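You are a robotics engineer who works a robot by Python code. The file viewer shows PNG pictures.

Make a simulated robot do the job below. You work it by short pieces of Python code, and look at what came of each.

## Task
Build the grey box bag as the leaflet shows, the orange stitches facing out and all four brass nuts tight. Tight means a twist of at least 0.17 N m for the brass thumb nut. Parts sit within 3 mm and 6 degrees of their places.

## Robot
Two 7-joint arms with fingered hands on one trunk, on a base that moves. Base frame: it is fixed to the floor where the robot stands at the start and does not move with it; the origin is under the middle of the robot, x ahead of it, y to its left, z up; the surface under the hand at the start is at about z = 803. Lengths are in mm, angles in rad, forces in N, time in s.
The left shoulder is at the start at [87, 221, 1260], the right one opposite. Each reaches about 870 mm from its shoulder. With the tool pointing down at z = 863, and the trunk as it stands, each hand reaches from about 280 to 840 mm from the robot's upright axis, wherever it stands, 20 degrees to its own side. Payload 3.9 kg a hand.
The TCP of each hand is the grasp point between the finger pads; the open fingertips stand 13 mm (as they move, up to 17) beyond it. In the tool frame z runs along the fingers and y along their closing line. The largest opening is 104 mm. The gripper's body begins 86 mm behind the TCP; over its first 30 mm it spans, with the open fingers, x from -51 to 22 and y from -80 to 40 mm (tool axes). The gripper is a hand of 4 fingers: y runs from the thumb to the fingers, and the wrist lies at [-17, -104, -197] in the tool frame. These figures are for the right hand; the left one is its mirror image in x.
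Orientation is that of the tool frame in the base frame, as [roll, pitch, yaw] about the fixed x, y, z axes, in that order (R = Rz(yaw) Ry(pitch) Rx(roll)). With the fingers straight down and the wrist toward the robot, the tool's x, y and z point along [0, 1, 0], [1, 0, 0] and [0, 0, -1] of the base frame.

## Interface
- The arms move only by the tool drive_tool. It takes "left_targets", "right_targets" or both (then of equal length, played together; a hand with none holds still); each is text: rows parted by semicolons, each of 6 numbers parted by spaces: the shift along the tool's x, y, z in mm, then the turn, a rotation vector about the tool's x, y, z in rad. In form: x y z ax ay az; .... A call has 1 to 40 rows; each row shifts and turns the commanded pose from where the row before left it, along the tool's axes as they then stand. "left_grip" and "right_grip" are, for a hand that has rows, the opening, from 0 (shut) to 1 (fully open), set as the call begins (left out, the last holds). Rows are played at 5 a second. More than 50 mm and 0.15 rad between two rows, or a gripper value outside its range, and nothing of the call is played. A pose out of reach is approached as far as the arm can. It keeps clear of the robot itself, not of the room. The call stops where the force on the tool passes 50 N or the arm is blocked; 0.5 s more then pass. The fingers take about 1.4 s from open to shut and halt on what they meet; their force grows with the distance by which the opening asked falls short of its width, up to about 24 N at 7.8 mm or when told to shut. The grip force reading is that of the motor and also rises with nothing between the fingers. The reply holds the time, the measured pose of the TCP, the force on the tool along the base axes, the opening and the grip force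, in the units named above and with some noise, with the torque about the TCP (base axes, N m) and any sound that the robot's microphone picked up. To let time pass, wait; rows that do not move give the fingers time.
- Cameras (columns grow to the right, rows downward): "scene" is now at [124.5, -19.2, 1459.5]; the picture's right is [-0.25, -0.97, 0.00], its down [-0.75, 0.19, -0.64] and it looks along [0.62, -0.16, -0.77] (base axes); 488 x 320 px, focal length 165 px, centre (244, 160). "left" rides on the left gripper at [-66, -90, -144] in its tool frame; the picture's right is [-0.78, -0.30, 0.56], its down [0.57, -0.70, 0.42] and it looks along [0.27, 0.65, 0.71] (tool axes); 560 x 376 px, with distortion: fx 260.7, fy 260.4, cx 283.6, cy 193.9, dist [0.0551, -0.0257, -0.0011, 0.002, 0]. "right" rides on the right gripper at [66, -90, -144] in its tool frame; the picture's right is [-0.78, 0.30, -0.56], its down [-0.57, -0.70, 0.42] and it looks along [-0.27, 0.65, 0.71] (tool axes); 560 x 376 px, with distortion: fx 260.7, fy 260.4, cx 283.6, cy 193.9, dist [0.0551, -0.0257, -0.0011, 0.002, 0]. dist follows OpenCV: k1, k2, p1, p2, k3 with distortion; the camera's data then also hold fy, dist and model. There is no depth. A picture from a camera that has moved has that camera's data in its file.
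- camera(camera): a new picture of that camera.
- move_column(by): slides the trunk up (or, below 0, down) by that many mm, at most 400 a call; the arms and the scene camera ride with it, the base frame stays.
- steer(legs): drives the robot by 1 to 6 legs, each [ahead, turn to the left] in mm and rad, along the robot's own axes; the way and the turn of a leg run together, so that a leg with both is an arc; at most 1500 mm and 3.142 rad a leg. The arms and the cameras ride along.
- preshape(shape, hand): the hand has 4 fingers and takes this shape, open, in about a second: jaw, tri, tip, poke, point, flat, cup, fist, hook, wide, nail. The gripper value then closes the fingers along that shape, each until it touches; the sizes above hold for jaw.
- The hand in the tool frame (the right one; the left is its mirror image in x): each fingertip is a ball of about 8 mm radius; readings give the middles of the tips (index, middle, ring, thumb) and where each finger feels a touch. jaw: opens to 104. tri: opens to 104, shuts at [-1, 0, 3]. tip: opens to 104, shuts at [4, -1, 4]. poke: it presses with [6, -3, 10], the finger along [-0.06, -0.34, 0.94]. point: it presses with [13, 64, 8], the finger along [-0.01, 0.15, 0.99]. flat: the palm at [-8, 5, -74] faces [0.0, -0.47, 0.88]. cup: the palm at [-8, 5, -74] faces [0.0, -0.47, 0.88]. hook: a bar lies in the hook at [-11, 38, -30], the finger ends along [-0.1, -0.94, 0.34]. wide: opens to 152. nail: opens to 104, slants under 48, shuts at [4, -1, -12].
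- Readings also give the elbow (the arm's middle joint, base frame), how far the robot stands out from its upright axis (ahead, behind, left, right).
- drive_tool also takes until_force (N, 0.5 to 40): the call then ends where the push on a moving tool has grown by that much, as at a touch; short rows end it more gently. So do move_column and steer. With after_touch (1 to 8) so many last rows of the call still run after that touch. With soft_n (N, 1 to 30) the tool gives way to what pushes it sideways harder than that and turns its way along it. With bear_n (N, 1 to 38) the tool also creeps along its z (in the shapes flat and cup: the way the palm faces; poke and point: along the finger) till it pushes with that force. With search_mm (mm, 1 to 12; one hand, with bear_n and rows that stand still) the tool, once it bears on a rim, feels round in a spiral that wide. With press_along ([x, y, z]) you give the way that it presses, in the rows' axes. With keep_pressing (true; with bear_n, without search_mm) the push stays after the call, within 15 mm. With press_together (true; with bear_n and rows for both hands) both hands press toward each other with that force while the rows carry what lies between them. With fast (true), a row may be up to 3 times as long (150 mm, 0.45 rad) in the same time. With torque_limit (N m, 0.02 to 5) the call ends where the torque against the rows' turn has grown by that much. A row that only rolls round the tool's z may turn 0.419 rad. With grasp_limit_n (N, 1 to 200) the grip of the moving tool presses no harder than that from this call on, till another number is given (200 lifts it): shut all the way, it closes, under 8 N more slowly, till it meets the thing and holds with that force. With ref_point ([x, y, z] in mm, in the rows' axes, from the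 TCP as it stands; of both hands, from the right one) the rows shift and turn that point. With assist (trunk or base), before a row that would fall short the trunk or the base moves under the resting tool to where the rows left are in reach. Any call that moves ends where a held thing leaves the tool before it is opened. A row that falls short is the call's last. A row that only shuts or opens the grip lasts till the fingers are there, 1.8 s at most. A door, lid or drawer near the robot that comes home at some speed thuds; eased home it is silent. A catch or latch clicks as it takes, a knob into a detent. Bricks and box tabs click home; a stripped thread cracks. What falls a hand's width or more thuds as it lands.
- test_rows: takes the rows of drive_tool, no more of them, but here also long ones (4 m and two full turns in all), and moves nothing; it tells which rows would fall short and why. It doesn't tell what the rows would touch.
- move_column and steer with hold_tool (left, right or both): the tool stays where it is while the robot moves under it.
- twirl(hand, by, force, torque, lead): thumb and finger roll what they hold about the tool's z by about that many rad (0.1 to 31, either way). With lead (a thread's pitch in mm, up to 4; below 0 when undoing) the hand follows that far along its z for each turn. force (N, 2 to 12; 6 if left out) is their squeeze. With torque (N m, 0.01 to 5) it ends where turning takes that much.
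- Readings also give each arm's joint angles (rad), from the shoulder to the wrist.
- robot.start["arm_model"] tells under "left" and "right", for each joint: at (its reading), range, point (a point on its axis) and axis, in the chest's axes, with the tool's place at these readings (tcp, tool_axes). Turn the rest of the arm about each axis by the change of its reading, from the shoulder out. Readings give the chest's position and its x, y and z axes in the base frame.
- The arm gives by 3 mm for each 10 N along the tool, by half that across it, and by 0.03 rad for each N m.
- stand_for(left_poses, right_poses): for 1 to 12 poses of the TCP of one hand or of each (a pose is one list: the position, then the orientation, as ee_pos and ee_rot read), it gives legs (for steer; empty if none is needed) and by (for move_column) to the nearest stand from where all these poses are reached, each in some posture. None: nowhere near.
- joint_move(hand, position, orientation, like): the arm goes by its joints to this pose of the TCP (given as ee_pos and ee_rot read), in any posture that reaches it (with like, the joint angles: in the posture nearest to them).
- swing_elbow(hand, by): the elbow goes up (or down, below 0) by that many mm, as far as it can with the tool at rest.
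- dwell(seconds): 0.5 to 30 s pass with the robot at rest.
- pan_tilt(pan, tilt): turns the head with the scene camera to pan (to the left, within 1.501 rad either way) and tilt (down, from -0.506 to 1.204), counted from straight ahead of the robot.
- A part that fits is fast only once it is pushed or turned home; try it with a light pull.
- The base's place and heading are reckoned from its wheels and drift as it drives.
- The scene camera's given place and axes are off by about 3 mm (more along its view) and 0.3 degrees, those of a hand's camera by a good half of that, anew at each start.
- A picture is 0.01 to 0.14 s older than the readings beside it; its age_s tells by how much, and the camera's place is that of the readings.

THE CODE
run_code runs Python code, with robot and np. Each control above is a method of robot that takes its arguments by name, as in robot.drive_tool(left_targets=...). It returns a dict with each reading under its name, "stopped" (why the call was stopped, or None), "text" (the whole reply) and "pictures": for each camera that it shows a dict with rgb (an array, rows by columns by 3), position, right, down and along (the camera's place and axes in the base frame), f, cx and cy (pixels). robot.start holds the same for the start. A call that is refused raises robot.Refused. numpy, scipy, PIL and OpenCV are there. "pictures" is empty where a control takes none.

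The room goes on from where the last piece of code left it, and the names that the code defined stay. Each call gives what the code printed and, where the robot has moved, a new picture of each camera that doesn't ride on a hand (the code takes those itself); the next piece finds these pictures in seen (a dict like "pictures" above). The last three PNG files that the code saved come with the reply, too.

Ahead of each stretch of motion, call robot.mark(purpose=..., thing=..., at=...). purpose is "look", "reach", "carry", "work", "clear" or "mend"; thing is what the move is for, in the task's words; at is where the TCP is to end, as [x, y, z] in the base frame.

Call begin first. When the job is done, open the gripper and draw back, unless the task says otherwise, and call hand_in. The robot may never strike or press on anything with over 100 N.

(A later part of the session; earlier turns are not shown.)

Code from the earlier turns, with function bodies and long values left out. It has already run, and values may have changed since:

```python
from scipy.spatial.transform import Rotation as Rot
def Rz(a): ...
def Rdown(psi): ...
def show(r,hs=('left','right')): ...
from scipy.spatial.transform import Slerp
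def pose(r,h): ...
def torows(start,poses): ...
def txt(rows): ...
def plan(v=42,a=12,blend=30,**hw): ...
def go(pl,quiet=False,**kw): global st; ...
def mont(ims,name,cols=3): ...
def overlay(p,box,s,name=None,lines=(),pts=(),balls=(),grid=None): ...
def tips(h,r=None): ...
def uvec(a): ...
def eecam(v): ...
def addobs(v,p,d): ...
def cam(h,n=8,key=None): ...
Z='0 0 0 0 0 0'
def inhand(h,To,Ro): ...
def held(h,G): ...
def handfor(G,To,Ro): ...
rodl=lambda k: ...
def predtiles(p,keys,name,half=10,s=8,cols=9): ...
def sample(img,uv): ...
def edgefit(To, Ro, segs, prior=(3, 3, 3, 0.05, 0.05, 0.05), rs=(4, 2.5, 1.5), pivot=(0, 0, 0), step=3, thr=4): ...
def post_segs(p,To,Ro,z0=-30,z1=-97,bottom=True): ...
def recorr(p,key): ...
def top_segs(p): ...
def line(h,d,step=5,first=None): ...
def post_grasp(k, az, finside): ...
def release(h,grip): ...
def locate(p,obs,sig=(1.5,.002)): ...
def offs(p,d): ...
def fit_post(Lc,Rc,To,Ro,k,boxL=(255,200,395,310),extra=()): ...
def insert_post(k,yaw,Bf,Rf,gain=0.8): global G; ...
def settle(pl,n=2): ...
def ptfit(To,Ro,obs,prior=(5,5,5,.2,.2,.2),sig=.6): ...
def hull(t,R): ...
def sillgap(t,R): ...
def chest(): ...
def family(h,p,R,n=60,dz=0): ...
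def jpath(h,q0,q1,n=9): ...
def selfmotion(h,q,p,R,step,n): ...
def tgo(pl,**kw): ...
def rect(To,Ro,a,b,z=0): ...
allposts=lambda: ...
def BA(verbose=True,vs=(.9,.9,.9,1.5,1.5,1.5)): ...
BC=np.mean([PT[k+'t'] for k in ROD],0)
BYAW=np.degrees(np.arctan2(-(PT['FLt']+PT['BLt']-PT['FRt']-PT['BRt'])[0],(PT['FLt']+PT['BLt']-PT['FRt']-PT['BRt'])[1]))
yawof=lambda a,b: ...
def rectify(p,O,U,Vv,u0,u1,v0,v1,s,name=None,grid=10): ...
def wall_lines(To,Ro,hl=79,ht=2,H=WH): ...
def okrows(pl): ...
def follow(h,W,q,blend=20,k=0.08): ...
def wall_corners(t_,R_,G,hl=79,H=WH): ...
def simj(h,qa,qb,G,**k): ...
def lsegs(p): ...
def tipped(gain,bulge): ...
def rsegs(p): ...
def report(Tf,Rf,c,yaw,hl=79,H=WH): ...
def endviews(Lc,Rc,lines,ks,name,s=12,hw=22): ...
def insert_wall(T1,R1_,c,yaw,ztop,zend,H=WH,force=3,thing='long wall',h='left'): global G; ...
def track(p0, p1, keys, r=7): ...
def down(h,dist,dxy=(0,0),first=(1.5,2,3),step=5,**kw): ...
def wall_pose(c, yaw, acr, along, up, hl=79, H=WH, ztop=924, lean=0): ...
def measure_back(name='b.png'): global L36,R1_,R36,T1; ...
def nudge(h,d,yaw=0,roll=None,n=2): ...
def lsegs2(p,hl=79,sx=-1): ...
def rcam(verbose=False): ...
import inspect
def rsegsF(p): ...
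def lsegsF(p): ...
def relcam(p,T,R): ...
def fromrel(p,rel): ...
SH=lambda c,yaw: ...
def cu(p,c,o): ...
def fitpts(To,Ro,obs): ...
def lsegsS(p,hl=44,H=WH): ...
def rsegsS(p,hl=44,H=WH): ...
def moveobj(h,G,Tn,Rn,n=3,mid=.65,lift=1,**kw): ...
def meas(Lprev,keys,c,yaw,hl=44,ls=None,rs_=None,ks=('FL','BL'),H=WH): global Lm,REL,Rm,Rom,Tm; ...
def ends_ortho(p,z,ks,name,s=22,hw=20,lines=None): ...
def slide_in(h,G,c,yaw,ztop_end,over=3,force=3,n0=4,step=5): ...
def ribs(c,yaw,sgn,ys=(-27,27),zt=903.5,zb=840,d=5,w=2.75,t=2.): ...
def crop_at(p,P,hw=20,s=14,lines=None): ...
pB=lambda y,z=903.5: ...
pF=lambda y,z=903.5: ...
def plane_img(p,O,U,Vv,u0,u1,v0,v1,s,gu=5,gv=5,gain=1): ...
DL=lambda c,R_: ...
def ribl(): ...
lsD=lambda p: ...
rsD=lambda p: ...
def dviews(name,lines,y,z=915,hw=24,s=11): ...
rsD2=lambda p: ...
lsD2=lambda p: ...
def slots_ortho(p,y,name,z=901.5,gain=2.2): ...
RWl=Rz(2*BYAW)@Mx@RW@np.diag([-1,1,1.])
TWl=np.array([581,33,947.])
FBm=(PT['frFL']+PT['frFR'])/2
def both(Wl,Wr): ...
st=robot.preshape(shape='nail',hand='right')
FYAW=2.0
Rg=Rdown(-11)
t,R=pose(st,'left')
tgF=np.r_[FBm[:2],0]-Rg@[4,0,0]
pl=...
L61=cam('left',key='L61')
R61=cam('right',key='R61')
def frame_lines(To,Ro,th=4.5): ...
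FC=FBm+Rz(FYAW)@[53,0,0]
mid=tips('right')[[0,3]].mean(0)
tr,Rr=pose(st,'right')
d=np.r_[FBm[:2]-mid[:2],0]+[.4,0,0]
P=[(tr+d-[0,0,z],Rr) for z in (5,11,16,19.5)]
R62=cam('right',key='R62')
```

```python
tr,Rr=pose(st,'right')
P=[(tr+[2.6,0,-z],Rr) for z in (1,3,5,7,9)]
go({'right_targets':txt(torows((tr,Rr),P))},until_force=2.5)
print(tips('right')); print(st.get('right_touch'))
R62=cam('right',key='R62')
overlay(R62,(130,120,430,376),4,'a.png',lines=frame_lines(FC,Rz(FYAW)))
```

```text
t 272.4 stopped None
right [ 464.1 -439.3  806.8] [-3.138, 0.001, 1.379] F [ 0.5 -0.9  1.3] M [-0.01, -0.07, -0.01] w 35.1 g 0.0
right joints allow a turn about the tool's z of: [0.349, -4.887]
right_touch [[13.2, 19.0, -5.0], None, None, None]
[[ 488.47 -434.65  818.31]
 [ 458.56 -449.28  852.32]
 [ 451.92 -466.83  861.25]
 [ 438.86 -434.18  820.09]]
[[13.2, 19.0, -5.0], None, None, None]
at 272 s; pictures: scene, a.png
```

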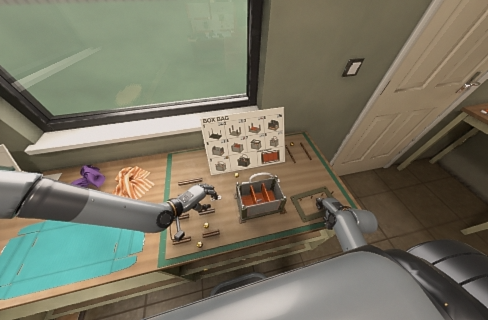

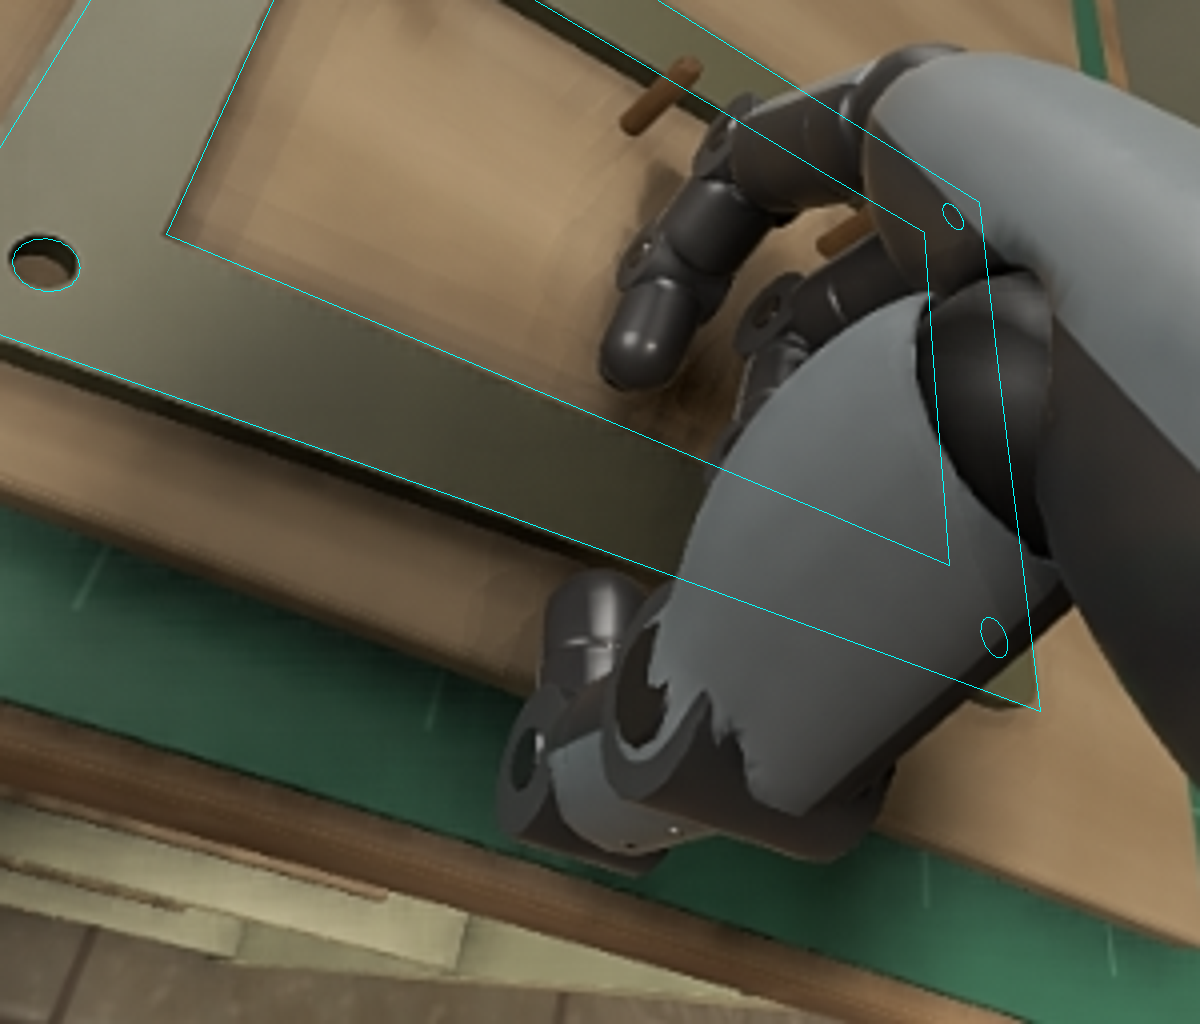

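```python
go({'right_targets':';'.join([Z]*3)},bear_n=3)
go({'right_targets':Z},right_grip=0,grasp_limit_n=5,bear_n=3)
print(st['right_fingertips'],st.get('right_touch')); print(tips('right'))
R63=cam('right',key='R63')
overlay(R63,(100,60,430,376),3.6,'a.png',lines=frame_lines(FC,Rz(FYAW)))
```

```text
t 273.4 stopped None
right [ 463.9 -439.1  807. ] [-3.14, -0.003, 1.382] F [-0.5 -1.2  3.5] M [0.02, -0.1, -0.01] w 34.9 g 0.1
right joints allow a turn about the tool's z of: [0.349, -4.887]
right_mean force [-0.18, -0.66, 3.25]
right_touch [[12.6, 18.7, -3.5], None, None, None]
t 274.5 stopped None
right [ 463.  -438.   807.6] [-3.138, -0.001, 1.382] F [-0.1  0.2  2.7] M [0.01, -0.03, -0.02] w 19.6 g 4.8
right joints allow a turn about the tool's z of: [0.349, -4.887]
right_touch [[8.4, 11.9, -6.3], None, None, [3.5, -14.1, -8.4]]
[[7.9, 13.9, -11.7], [-10.9, -3.7, -45.5], [-29.4, -6.9, -54.4], [0.0, -21.4, -12.5]] [[8.4, 11.9, -6.3], None, None, [3.5, -14.1, -8.4]]
[[ 478.17 -432.87  819.26]
 [ 457.47 -448.09  853.1 ]
 [ 450.89 -465.67  862.  ]
 [ 442.02 -434.    820.18]]
at 275 s; pictures: scene, a.png
```

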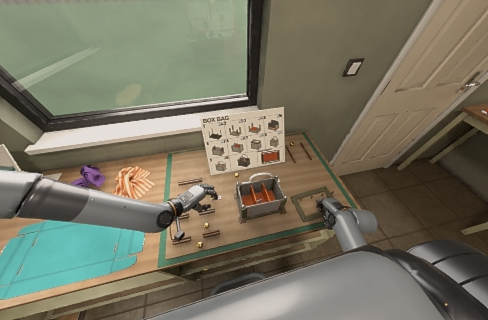

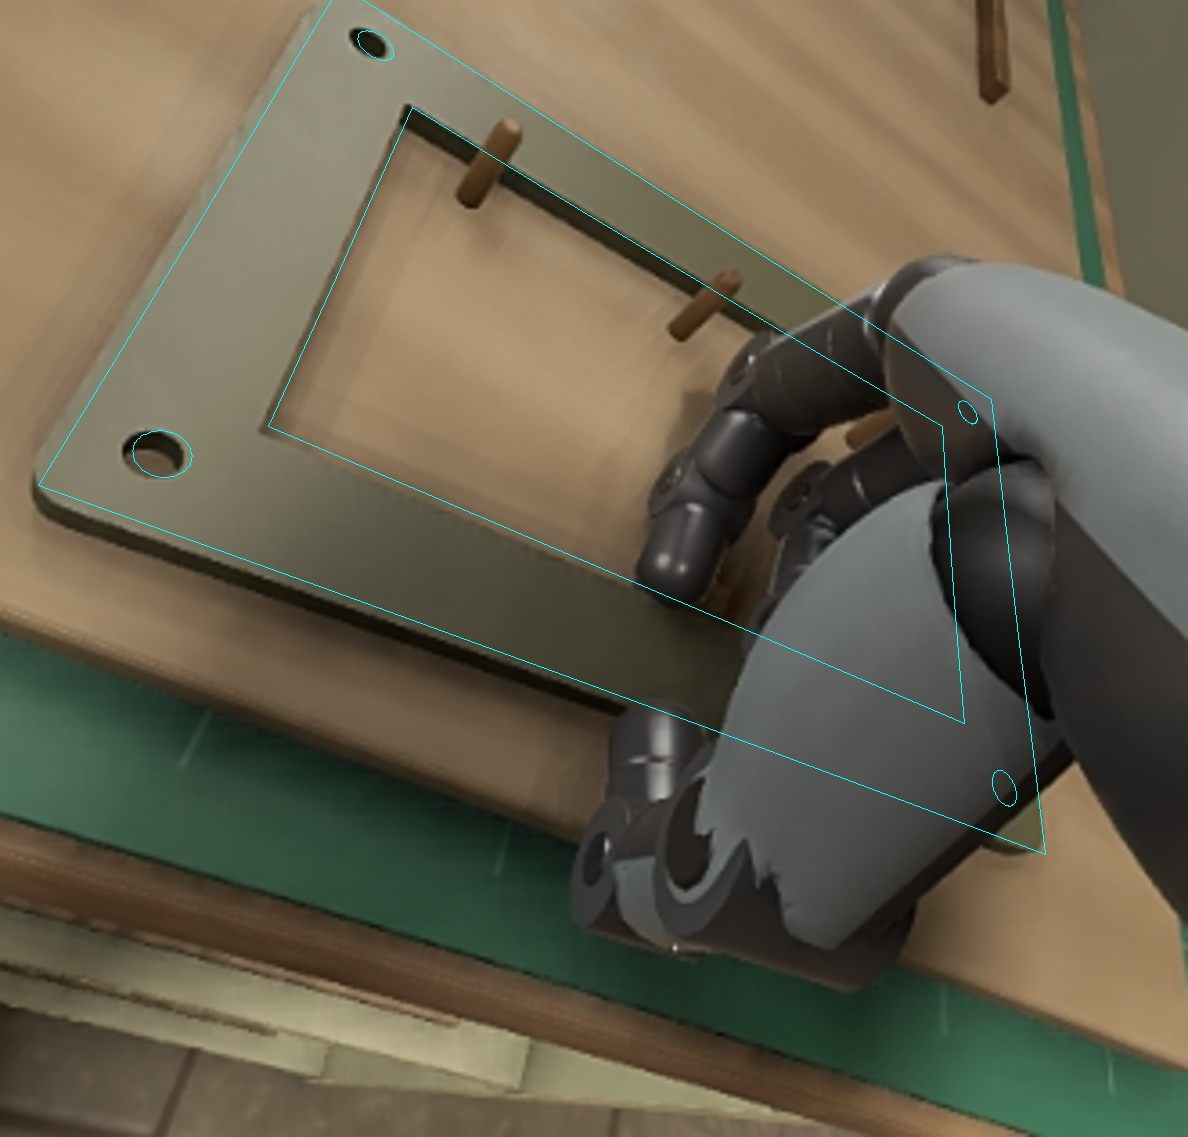

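```python
go({'right_targets':Z},right_grip=0,grasp_limit_n=12,bear_n=3)
print(st['right_fingertips'],st.get('right_touch'))
tr,Rr=pose(st,'right'); G0=inhand('right',FC,Rz(FYAW))
robot.mark(purpose='carry',thing='frame',at=[531,-175,918])
go(settle({'right_targets':txt(torows((tr,Rr),[(tr+[0,0,z],Rr) for z in (2,5,9,14)]))},2))
print(st['right_fingertips'],st.get('right_touch'))
R64=cam('right',key='R64'); L64=cam('left')
To,Ro=held('right',G0)
overlay(R64,(100,40,430,376),3.4,'a.png',lines=frame_lines(To,Ro))
overlay(L64,(420,20,560,140),8,'b.png',lines=frame_lines(To,Ro))
```

```text
t 275.2 stopped None
right [ 464.  -437.9  806.5] [-3.136, 0.001, 1.382] F [ 0.4 -0.6  2.4] M [-0.01, 0.02, 0.0] w 17.9 g 11.4
right joints allow a turn about the tool's z of: [0.349, -4.887]
right_touch [[5.3, 10.4, -6.5], None, None, [3.7, -12.4, -7.5]]
[[7.9, 13.9, -11.7], [-11.3, -2.5, -53.1], [-29.9, -7.1, -60.6], [0.9, -18.8, -14.4]] [[5.3, 10.4, -6.5], None, None, [3.7, -12.4, -7.5]]
t 276.6 stopped None
right [ 463.  -439.   819.4] [-3.136, 0.001, 1.382] F [ 0.   0.6 -0.1] M [-0.01, 0.03, -0.01] w 16.5 g 12.1
right joints allow a turn about the tool's z of: [0.349, -3.84]
right_mean force [-0.04, 0.37, -0.52]
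right_touch [[4.8, 8.4, -6.3], None, None, [2.7, -13.1, -6.9]]
[[7.9, 13.9, -11.7], [-10.3, -3.1, -57.6], [-29.7, -4.6, -64.9], [-0.6, -17.5, -13.2]] [[4.8, 8.4, -6.3], None, None, [2.7, -13.1, -6.9]]
at 277 s; pictures: scene, a.png, b.png
```

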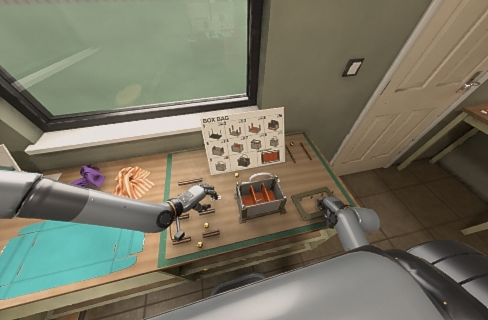

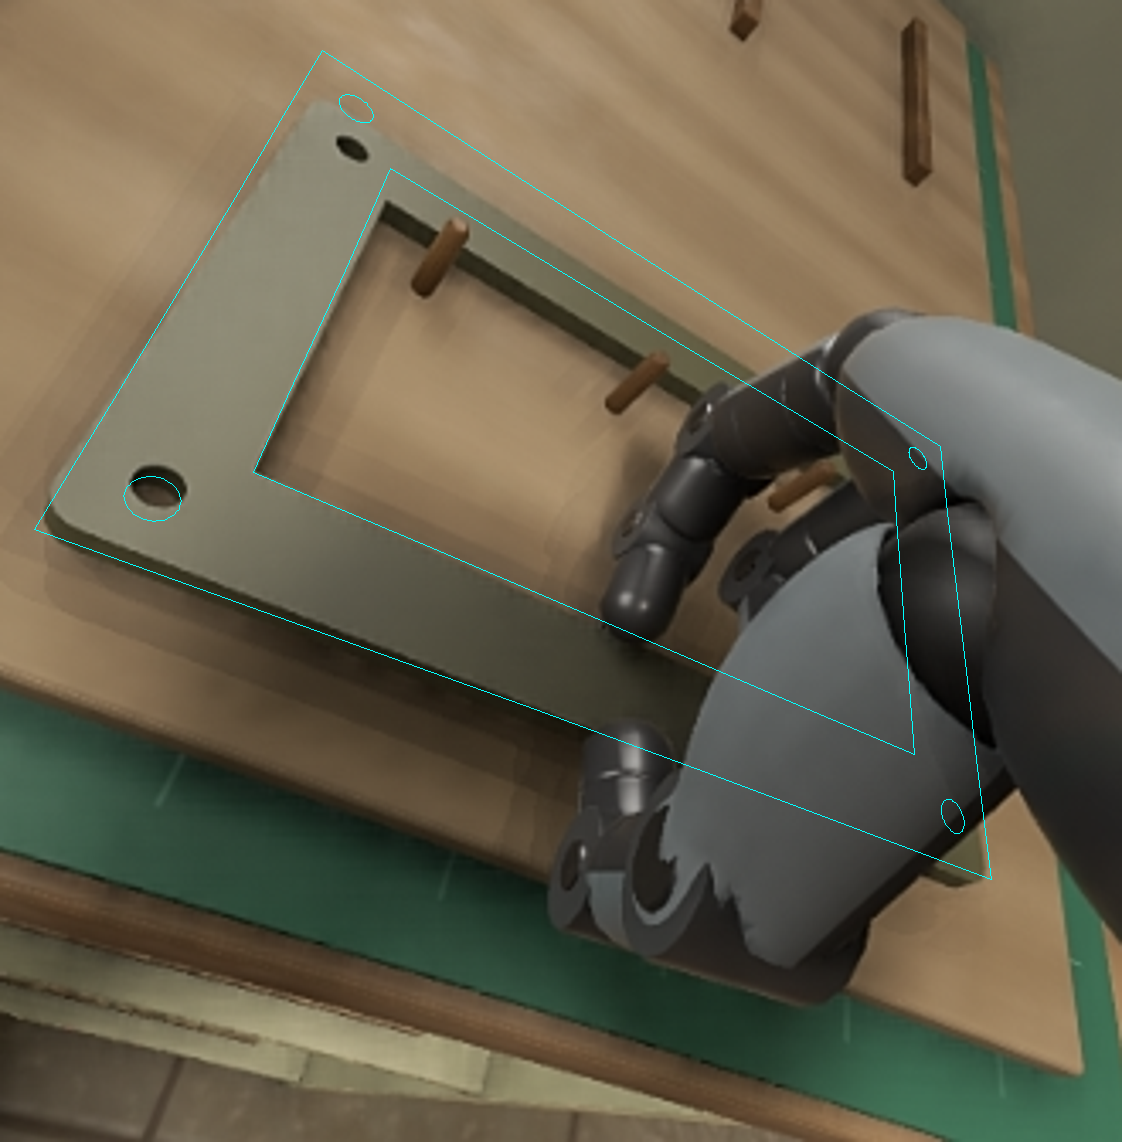

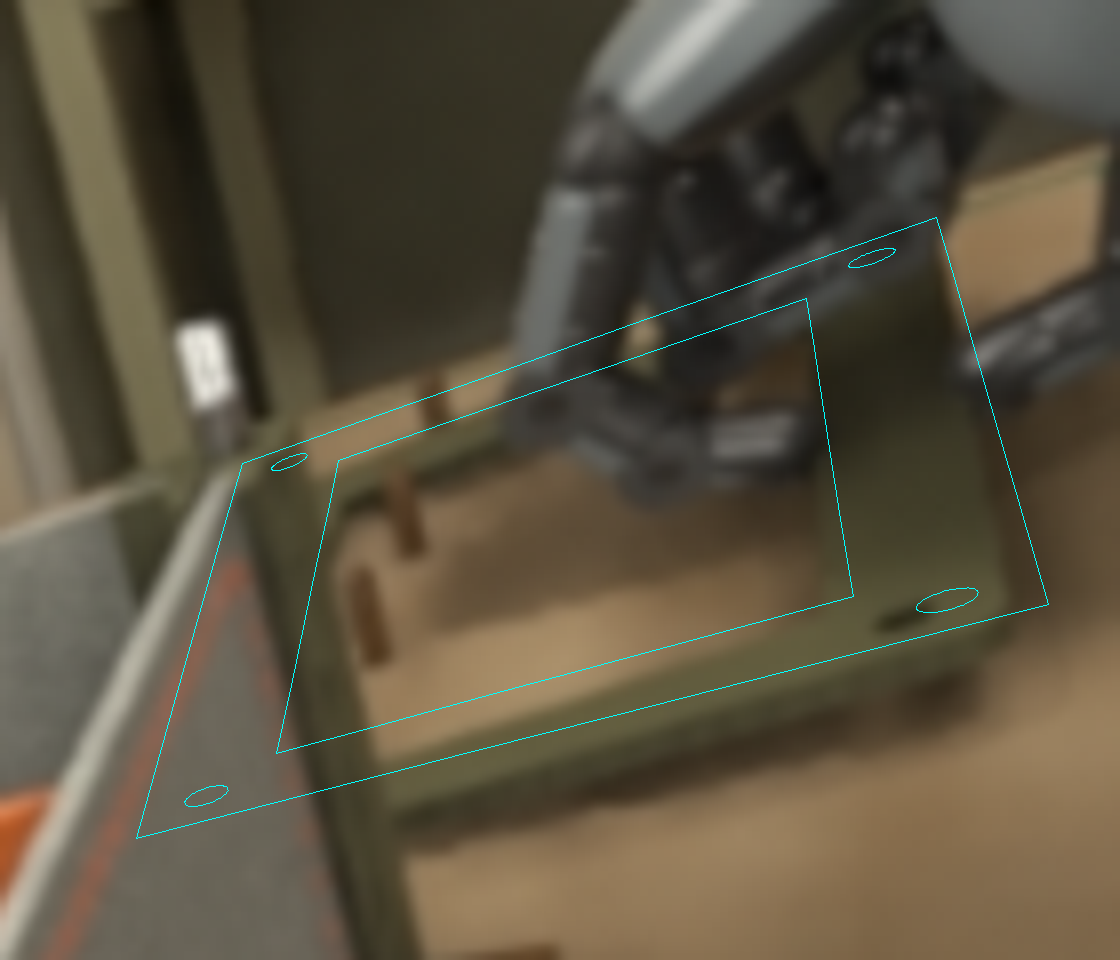

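```python
def fsegsR(p): return [(p,[-64,-5,0],[-64,90,0]),(p,[-42,5,0],[-42,74,0]),(p,[-40,77,0],[40,77,0]),(p,[-55,99,0],[55,99,0]),(p,[42,74,0],[42,-20,0]),(p,[64,90,0],[64,-10,0])]
def fpts(p,To,Ro,d):
    H={'FL':(-53,88,0),'BL':(53,88,0),'FR':(-53,-88,0),'BR':(53,-88,0),'iFL':(-42,77,0),'iBL':(42,77,0)}
    return [(p,np.array(H[k],float),np.array(uv,float)) for k,uv in d.items()]
o=lambda u,v:(100+u/3.4,40+v/3.4)
T1,R1=ptfit(To,Ro,fpts(R64,To,Ro,{'FL':o(158,486),'BL':o(352,148),'iFL':o(255,471),'iBL':o(385,200)})+fpts(L64,To,Ro,{'FL':(420+905/8,20+618/8)}),prior=(5,5,8,.2,.3,.2))
T1,R1,x,res=edgefit(T1,R1,fsegsR(R64),rs=(2.5,1.5)); print(T1,Rot.from_matrix(R1).as_euler('xyz',degrees=True),res)
print(np.array([[-64,-99,0],[-64,99,0],[64,99,0],[64,-99,0]])@R1.T+T1)
overlay(R64,(100,40,430,376),3.4,'a.png',lines=frame_lines(T1,R1))
```

```text
ptfit [ 1.18 -0.99 -8.98  0.99  5.16 -1.43] [0.28 0.25 0.94 0.34 1.82]
[ 512.26 -434.7   827.63] [-0.03  6.    0.55] [(38, -0.31), (33, 0.56), (27, -0.29), (37, 0.18), (34, 0.06), (39, -0.02)]
[[ 449.57 -534.31  834.37]
 [ 447.66 -336.32  834.27]
 [ 574.96 -335.1   820.89]
 [ 576.86 -533.09  820.99]]
at 277 s; pictures: a.png
```

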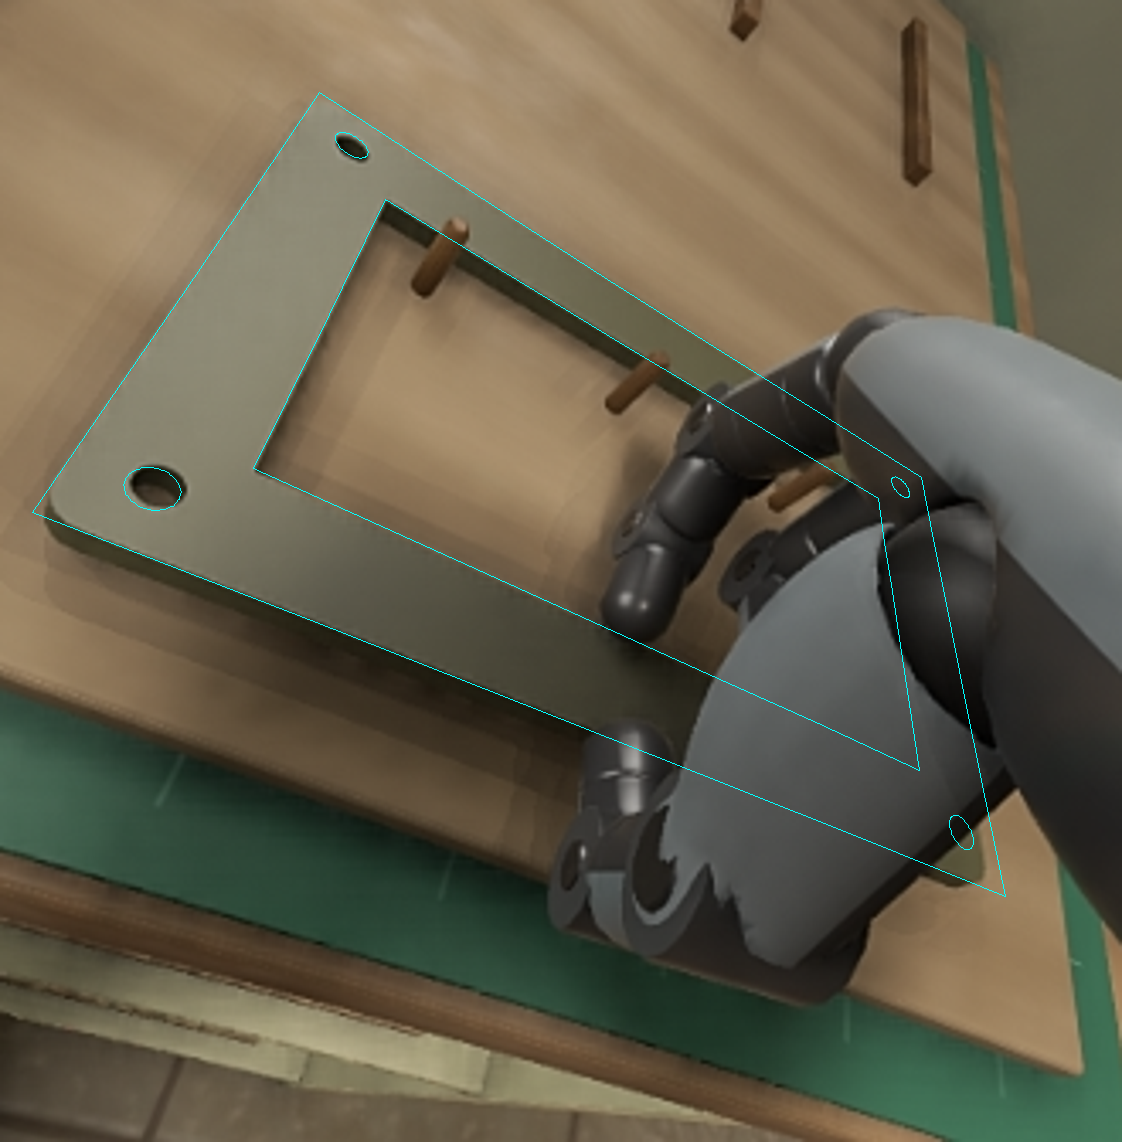

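```python
RELF=relcam(R64,T1,R1)
tr,Rr=pose(st,'right')
go(settle({'right_targets':txt(torows((tr,Rr),[(tr+[0,0,z],Rr) for z in (3,7,12)]))},3))
print(st['right_fingertips'],st.get('right_touch'))
R65=cam('right',key='R65'); L65=cam('left')
To,Ro=fromrel(R65,RELF)
overlay(R65,(100,40,430,376),3.4,'a.png',lines=frame_lines(To,Ro))
overlay(L65,(420,20,560,140),8,'b.png',lines=frame_lines(To,Ro))
```

```text
t 277.9 stopped None
right [ 465.2 -438.8  832.3] [-3.135, 0.0, 1.383] F [-0.1  0.7 -0.8] M [0.02, 0.09, 0.03] w 16.0 g 11.8
right joints allow a turn about the tool's z of: [0.349, -3.84]
right_mean force [-0.14, 0.67, -0.69]
right_touch [[4.0, 9.0, -4.9], None, None, [3.8, -13.2, -6.7]]
[[8.2, 14.2, -10.6], [-10.3, -3.1, -57.6], [-29.7, -4.6, -64.9], [-0.6, -17.5, -13.2]] [[4.0, 9.0, -4.9], None, None, [3.8, -13.2, -6.7]]
at 278 s; pictures: scene, a.png, b.png
```

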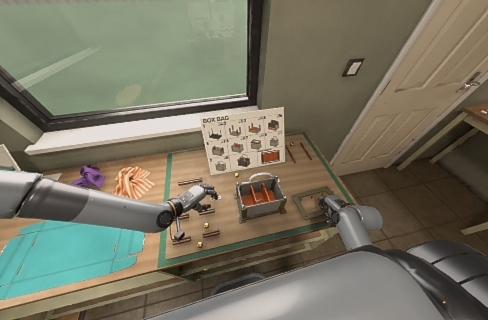

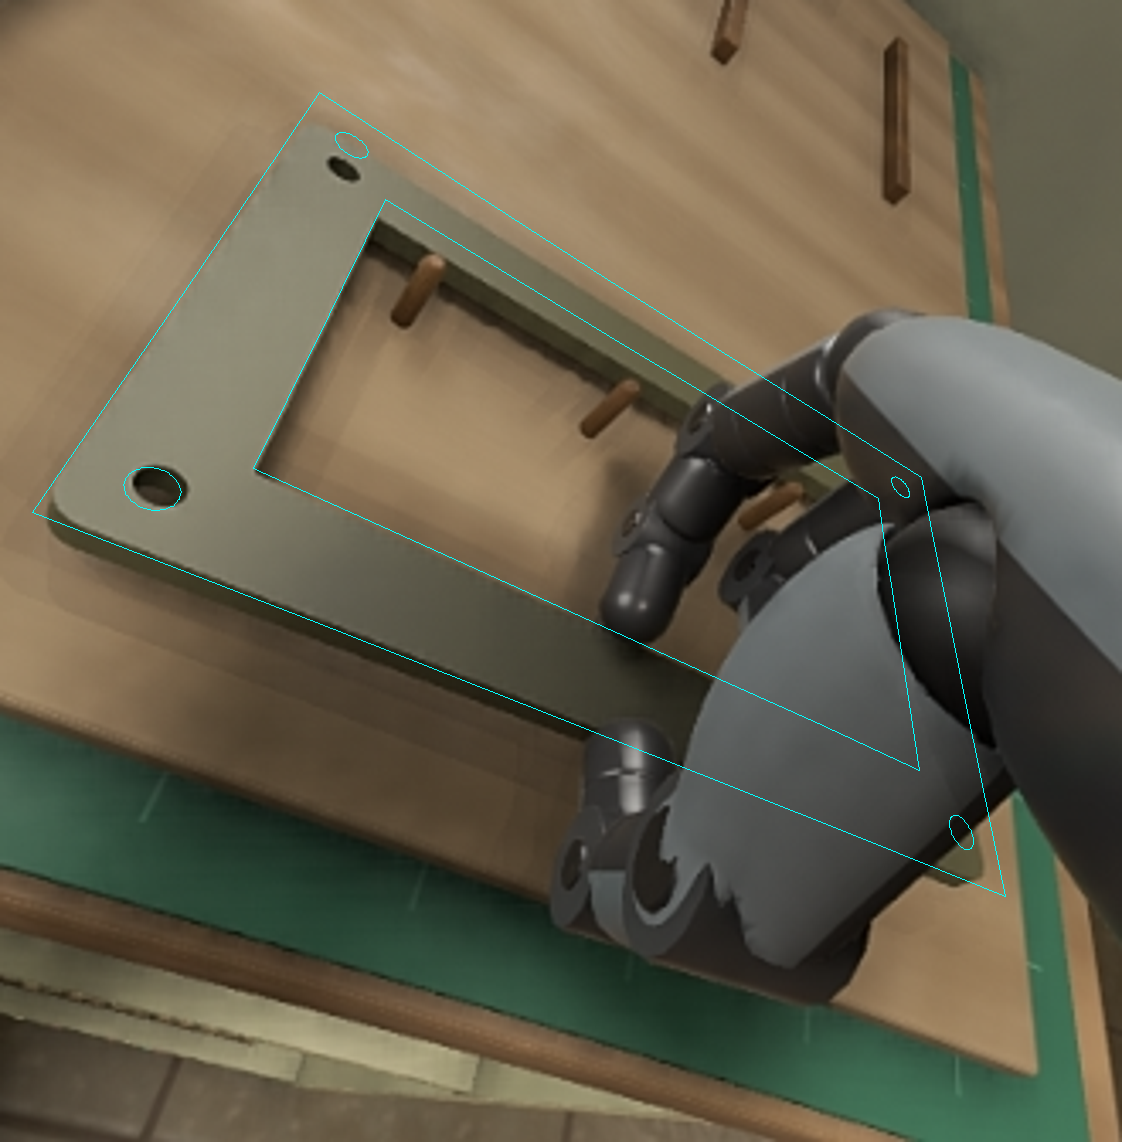

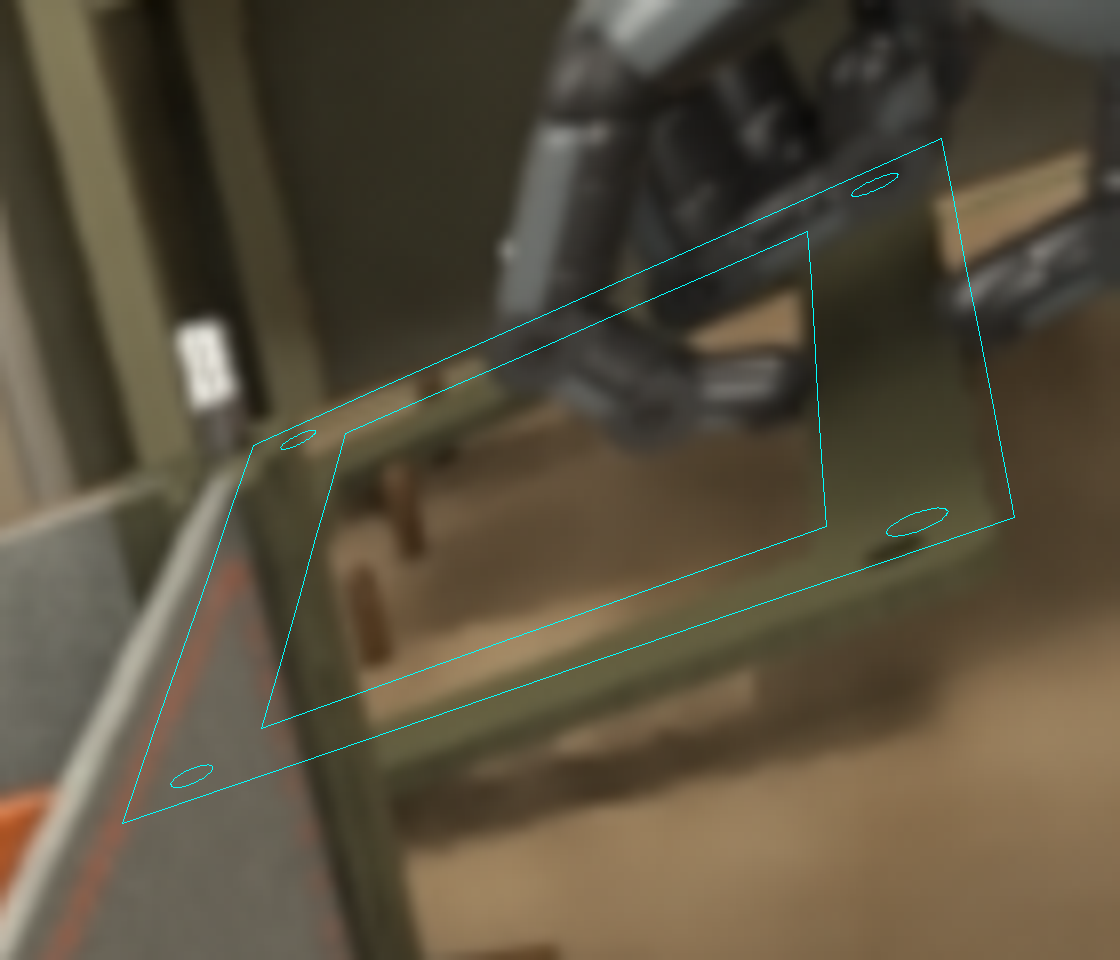

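```python
predtiles(R61,['frFL','frBL','h2R'],'a.png',half=12,s=8,cols=7)
predtiles(L65,['FLt','FRt','BLt','BRt','h1R','h2L','lfTR','lfTL'],'b.png',half=10,s=8,cols=8)
exf,eyf=Rz(FYAW)[:,0],Rz(FYAW)[:,1]
mont([plane_img(R61,FC,eyf,exf,68,106,a-19,a+19,14,gain=1.5) for a in (-53,53)],'c.png',2)
```

```text
at 278 s; pictures: a.png, b.png, c.png
```

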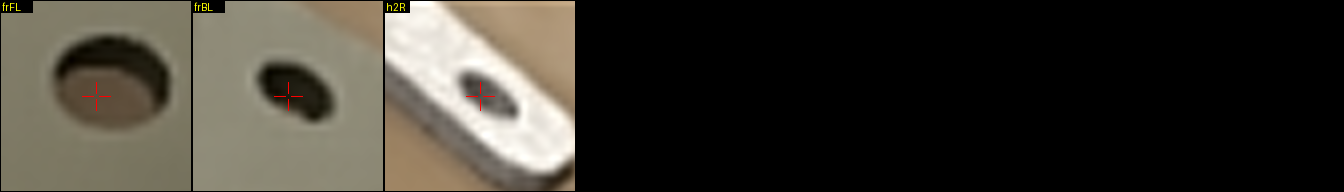

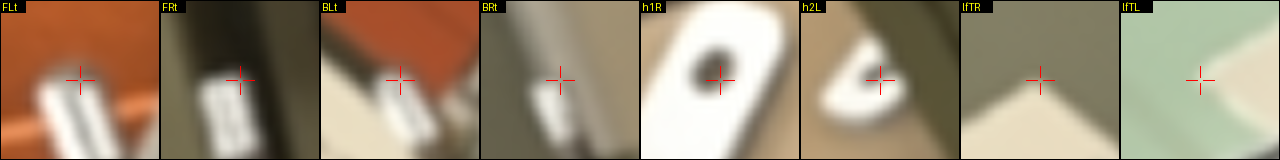

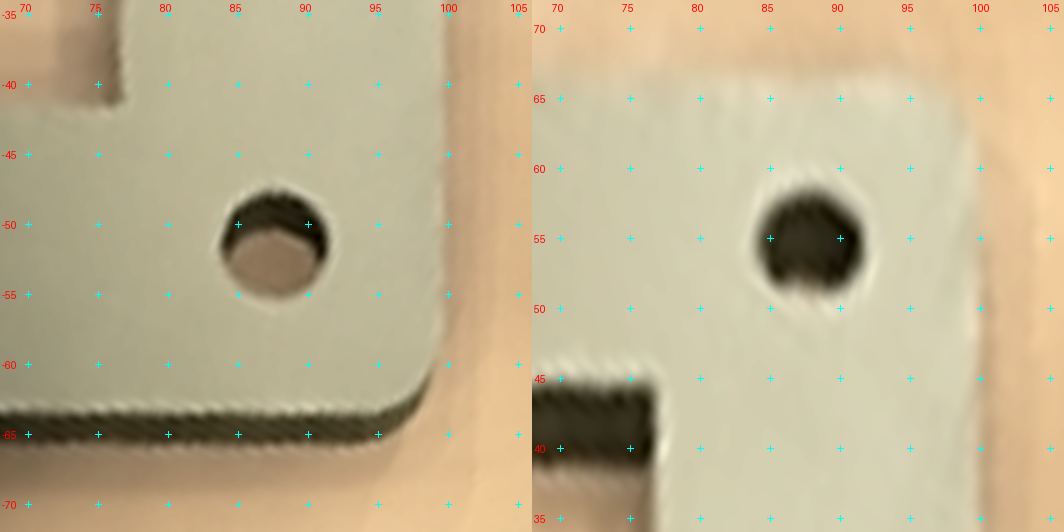

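```python
FA,FB,FA2,FB2,FT=64.9,100.,43.05,77.,5.
def frame_lines(To,Ro,bottom=False):
    out=[rect(To,Ro,FA,FB),rect(To,Ro,FA2,FB2)]
    a=np.linspace(0,2*np.pi,17)
    for sx in (-1,1):
        for sy in (-1,1): out.append(np.c_[sx*53+3.95*np.cos(a),sy*88+3.95*np.sin(a),0*a]@Ro.T+To)
    if bottom: out.append((rect(To,Ro,FA,FB,-FT),(255,255,0)))
    return out
def circ(p,sx,sy,n=8):
    a=np.linspace(0,2*np.pi,n+1); r=3.95/np.cos(np.pi/n)*.985
    P=np.c_[sx*53+r*np.cos(a),sy*88+r*np.sin(a),0*a]; return [(p,P[i],P[i+1]) for i in range(n)]
def fsegsR(p): return [(p,[-FA,12,0],[-FA,90,0]),(p,[-FA2,12,0],[-FA2,74,0]),(p,[-40,FB2,0],[40,FB2,0]),(p,[-55,FB,0],[55,FB,0]),(p,[FA2,74,0],[FA2,-20,0]),(p,[FA,90,0],[FA,-10,0]),(p,[-FA,-78,0],[-FA,-93,0])]+circ(p,-1,1)+circ(p,1,1,6)
LV=locate(L65,offs(L65,{'FLt':(-12,-6),'FRt':(-12,-5),'BLt':(-6,-4),'BRt':(-14,4),'h1R':(-7,-8),'h2L':(-6,-4),'lfTR':(-4,3),'lfTL':(4,1)}))
Ts,Rs=ptfit(To,Ro,fpts(R65,To,Ro,{'FL':o(160,486),'BL':o(343,168)})+[(R65,np.array([-FA2,FB2,0]),np.array(o(255,469))),(R65,np.array([FA2,FB2,0]),np.array(o(377,218)))]+fpts(LV,To,Ro,{'FL':(420+895/8,20+552/8)}),prior=(5,5,8,.2,.3,.2))
T1,R1,x,res=edgefit(Ts,Rs,fsegsR(R65),rs=(2.5,1.5)); print(T1,Rot.from_matrix(R1).as_euler('xyz',degrees=True),res)
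print(np.array([[-FA,-FB,0],[-FA,FB,0],[FA,FB,0],[FA,-FB,0]])@R1.T+T1)
overlay(R65,(100,40,430,376),3.4,'a.png',lines=frame_lines(T1,R1))
overlay(LV,(420,20,560,140),8,'b.png',lines=frame_lines(T1,R1))
```

```text
locate [-1.37  0.89 -0.55  0.4  -1.36 -0.98] [0.28 0.49 0.1  1.   0.27 0.19 0.15 0.34]
ptfit [ 3.45 -0.12 -2.04 -3.    2.96  0.47] [0.13 0.55 0.68 0.74 1.84]
[ 517.91 -434.82  832.97] [0.14 8.63 0.69] [(40, 0.07), (32, -0.11), (25, 0.02), (38, 0.01), (35, -0.06), (38, 0.02), (4, -0.04), (2, 0.13), (2, 0.31), (2, 0.24), (2, 0.38), (2, 0.25), (2, 0.34), (2, 0.42), (2, 0.16), (2, 0.16), (2, 0.33), (2, 0.16), (2, 0.15), (2, 0.08), (2, 0.26)]
[[ 454.91 -535.58  842.47]
 [ 452.58 -335.6   842.94]
 [ 580.9  -334.06  823.47]
 [ 583.23 -534.05  823.  ]]
at 278 s; pictures: a.png, b.png
```

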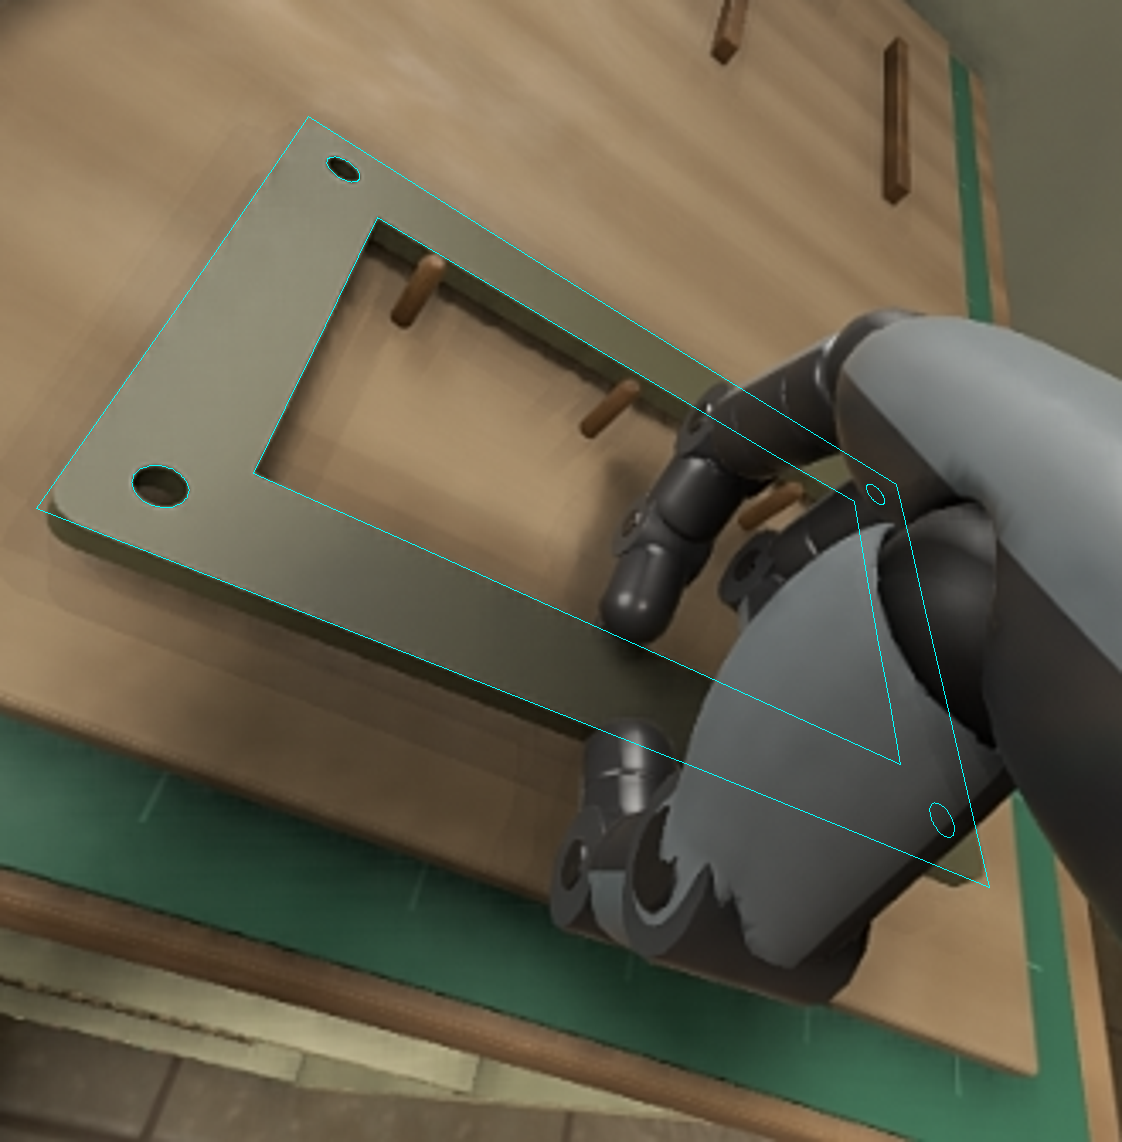

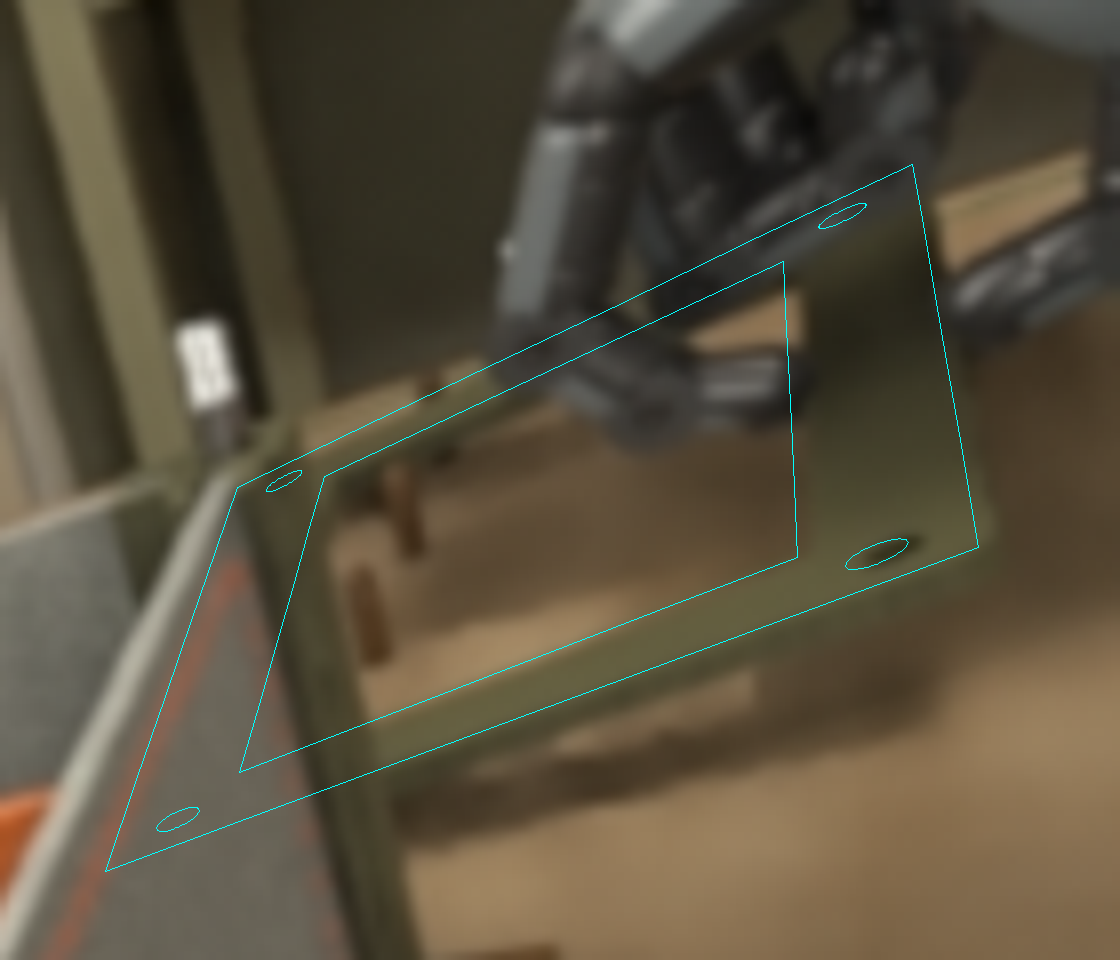

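```python
G=inhand('right',T1,R1); RELF=relcam(R65,T1,R1); print(G[0])
tr,Rr=pose(st,'right')
tA,RA=handfor(G,[517,-434.8,880],Rz(0))
tB,RB=handfor(G,[545,-425,962],Rz(-1))
tC,RC_=handfor(G,[BC[0],BC[1],962],Rz(BYAW))
tD,RD=handfor(G,[BC[0],BC[1],929],Rz(BYAW))
print(robot.test_rows(right_targets=txt(torows((tr,Rr),[(tA,RA),(tB,RB),(tC,RC_),(tD,RD)])))['text'])
tgo(settle(plan(right=[(tA,RA)],v=9,a=3),2))
R66=cam('right',key='R66')
To,Ro=fromrel(R66,RELF)
T2,R2,x,res=edgefit(To,Ro,fsegsR(R66),rs=(4,2.5,1.5)); print(x*[1,1,1,57.3,57.3,57.3],T2,Rot.from_matrix(R2).as_euler('xyz',degrees=True))
print(st['right_fingertips'],st.get('right_touch'))
overlay(R66,(100,40,430,376),3.4,'a.png',lines=frame_lines(To,Ro))
```

```text
[13.75 51.03 -1.01]
every row is in reach
right fingertips at the last pose, as now bent (base frame): [[545.0, -171.0, 933.0], [517.0, -185.0, 976.0], [511.0, -203.0, 983.0], [512.0, -171.0, 931.0]]
t 280.0 stopped None
right [ 463.6 -439.7  869.5] [3.0, -0.021, 1.37] F [-0.1 -0.1 -0.3] M [-0.01, 0.05, -0.03] w 15.9 g 11.8
right joints allow a turn about the tool's z of: [0.349, -4.189]
right_mean force [0.62, 0.26, -0.7]
right_touch [[2.6, 8.7, -5.1], None, None, [1.3, -13.6, -7.1]]
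[-0.22 -0.95 -0.57 -0.33  0.06 -1.31] [ 515.45 -437.4   877.41] [-0.7   0.12 -1.49]
[[8.2, 14.2, -10.6], [-10.3, -3.1, -57.6], [-29.7, -4.6, -64.9], [-0.3, -18.2, -12.7]] [[2.6, 8.7, -5.1], None, None, [1.3, -13.6, -7.1]]
at 280 s; pictures: scene, a.png
```

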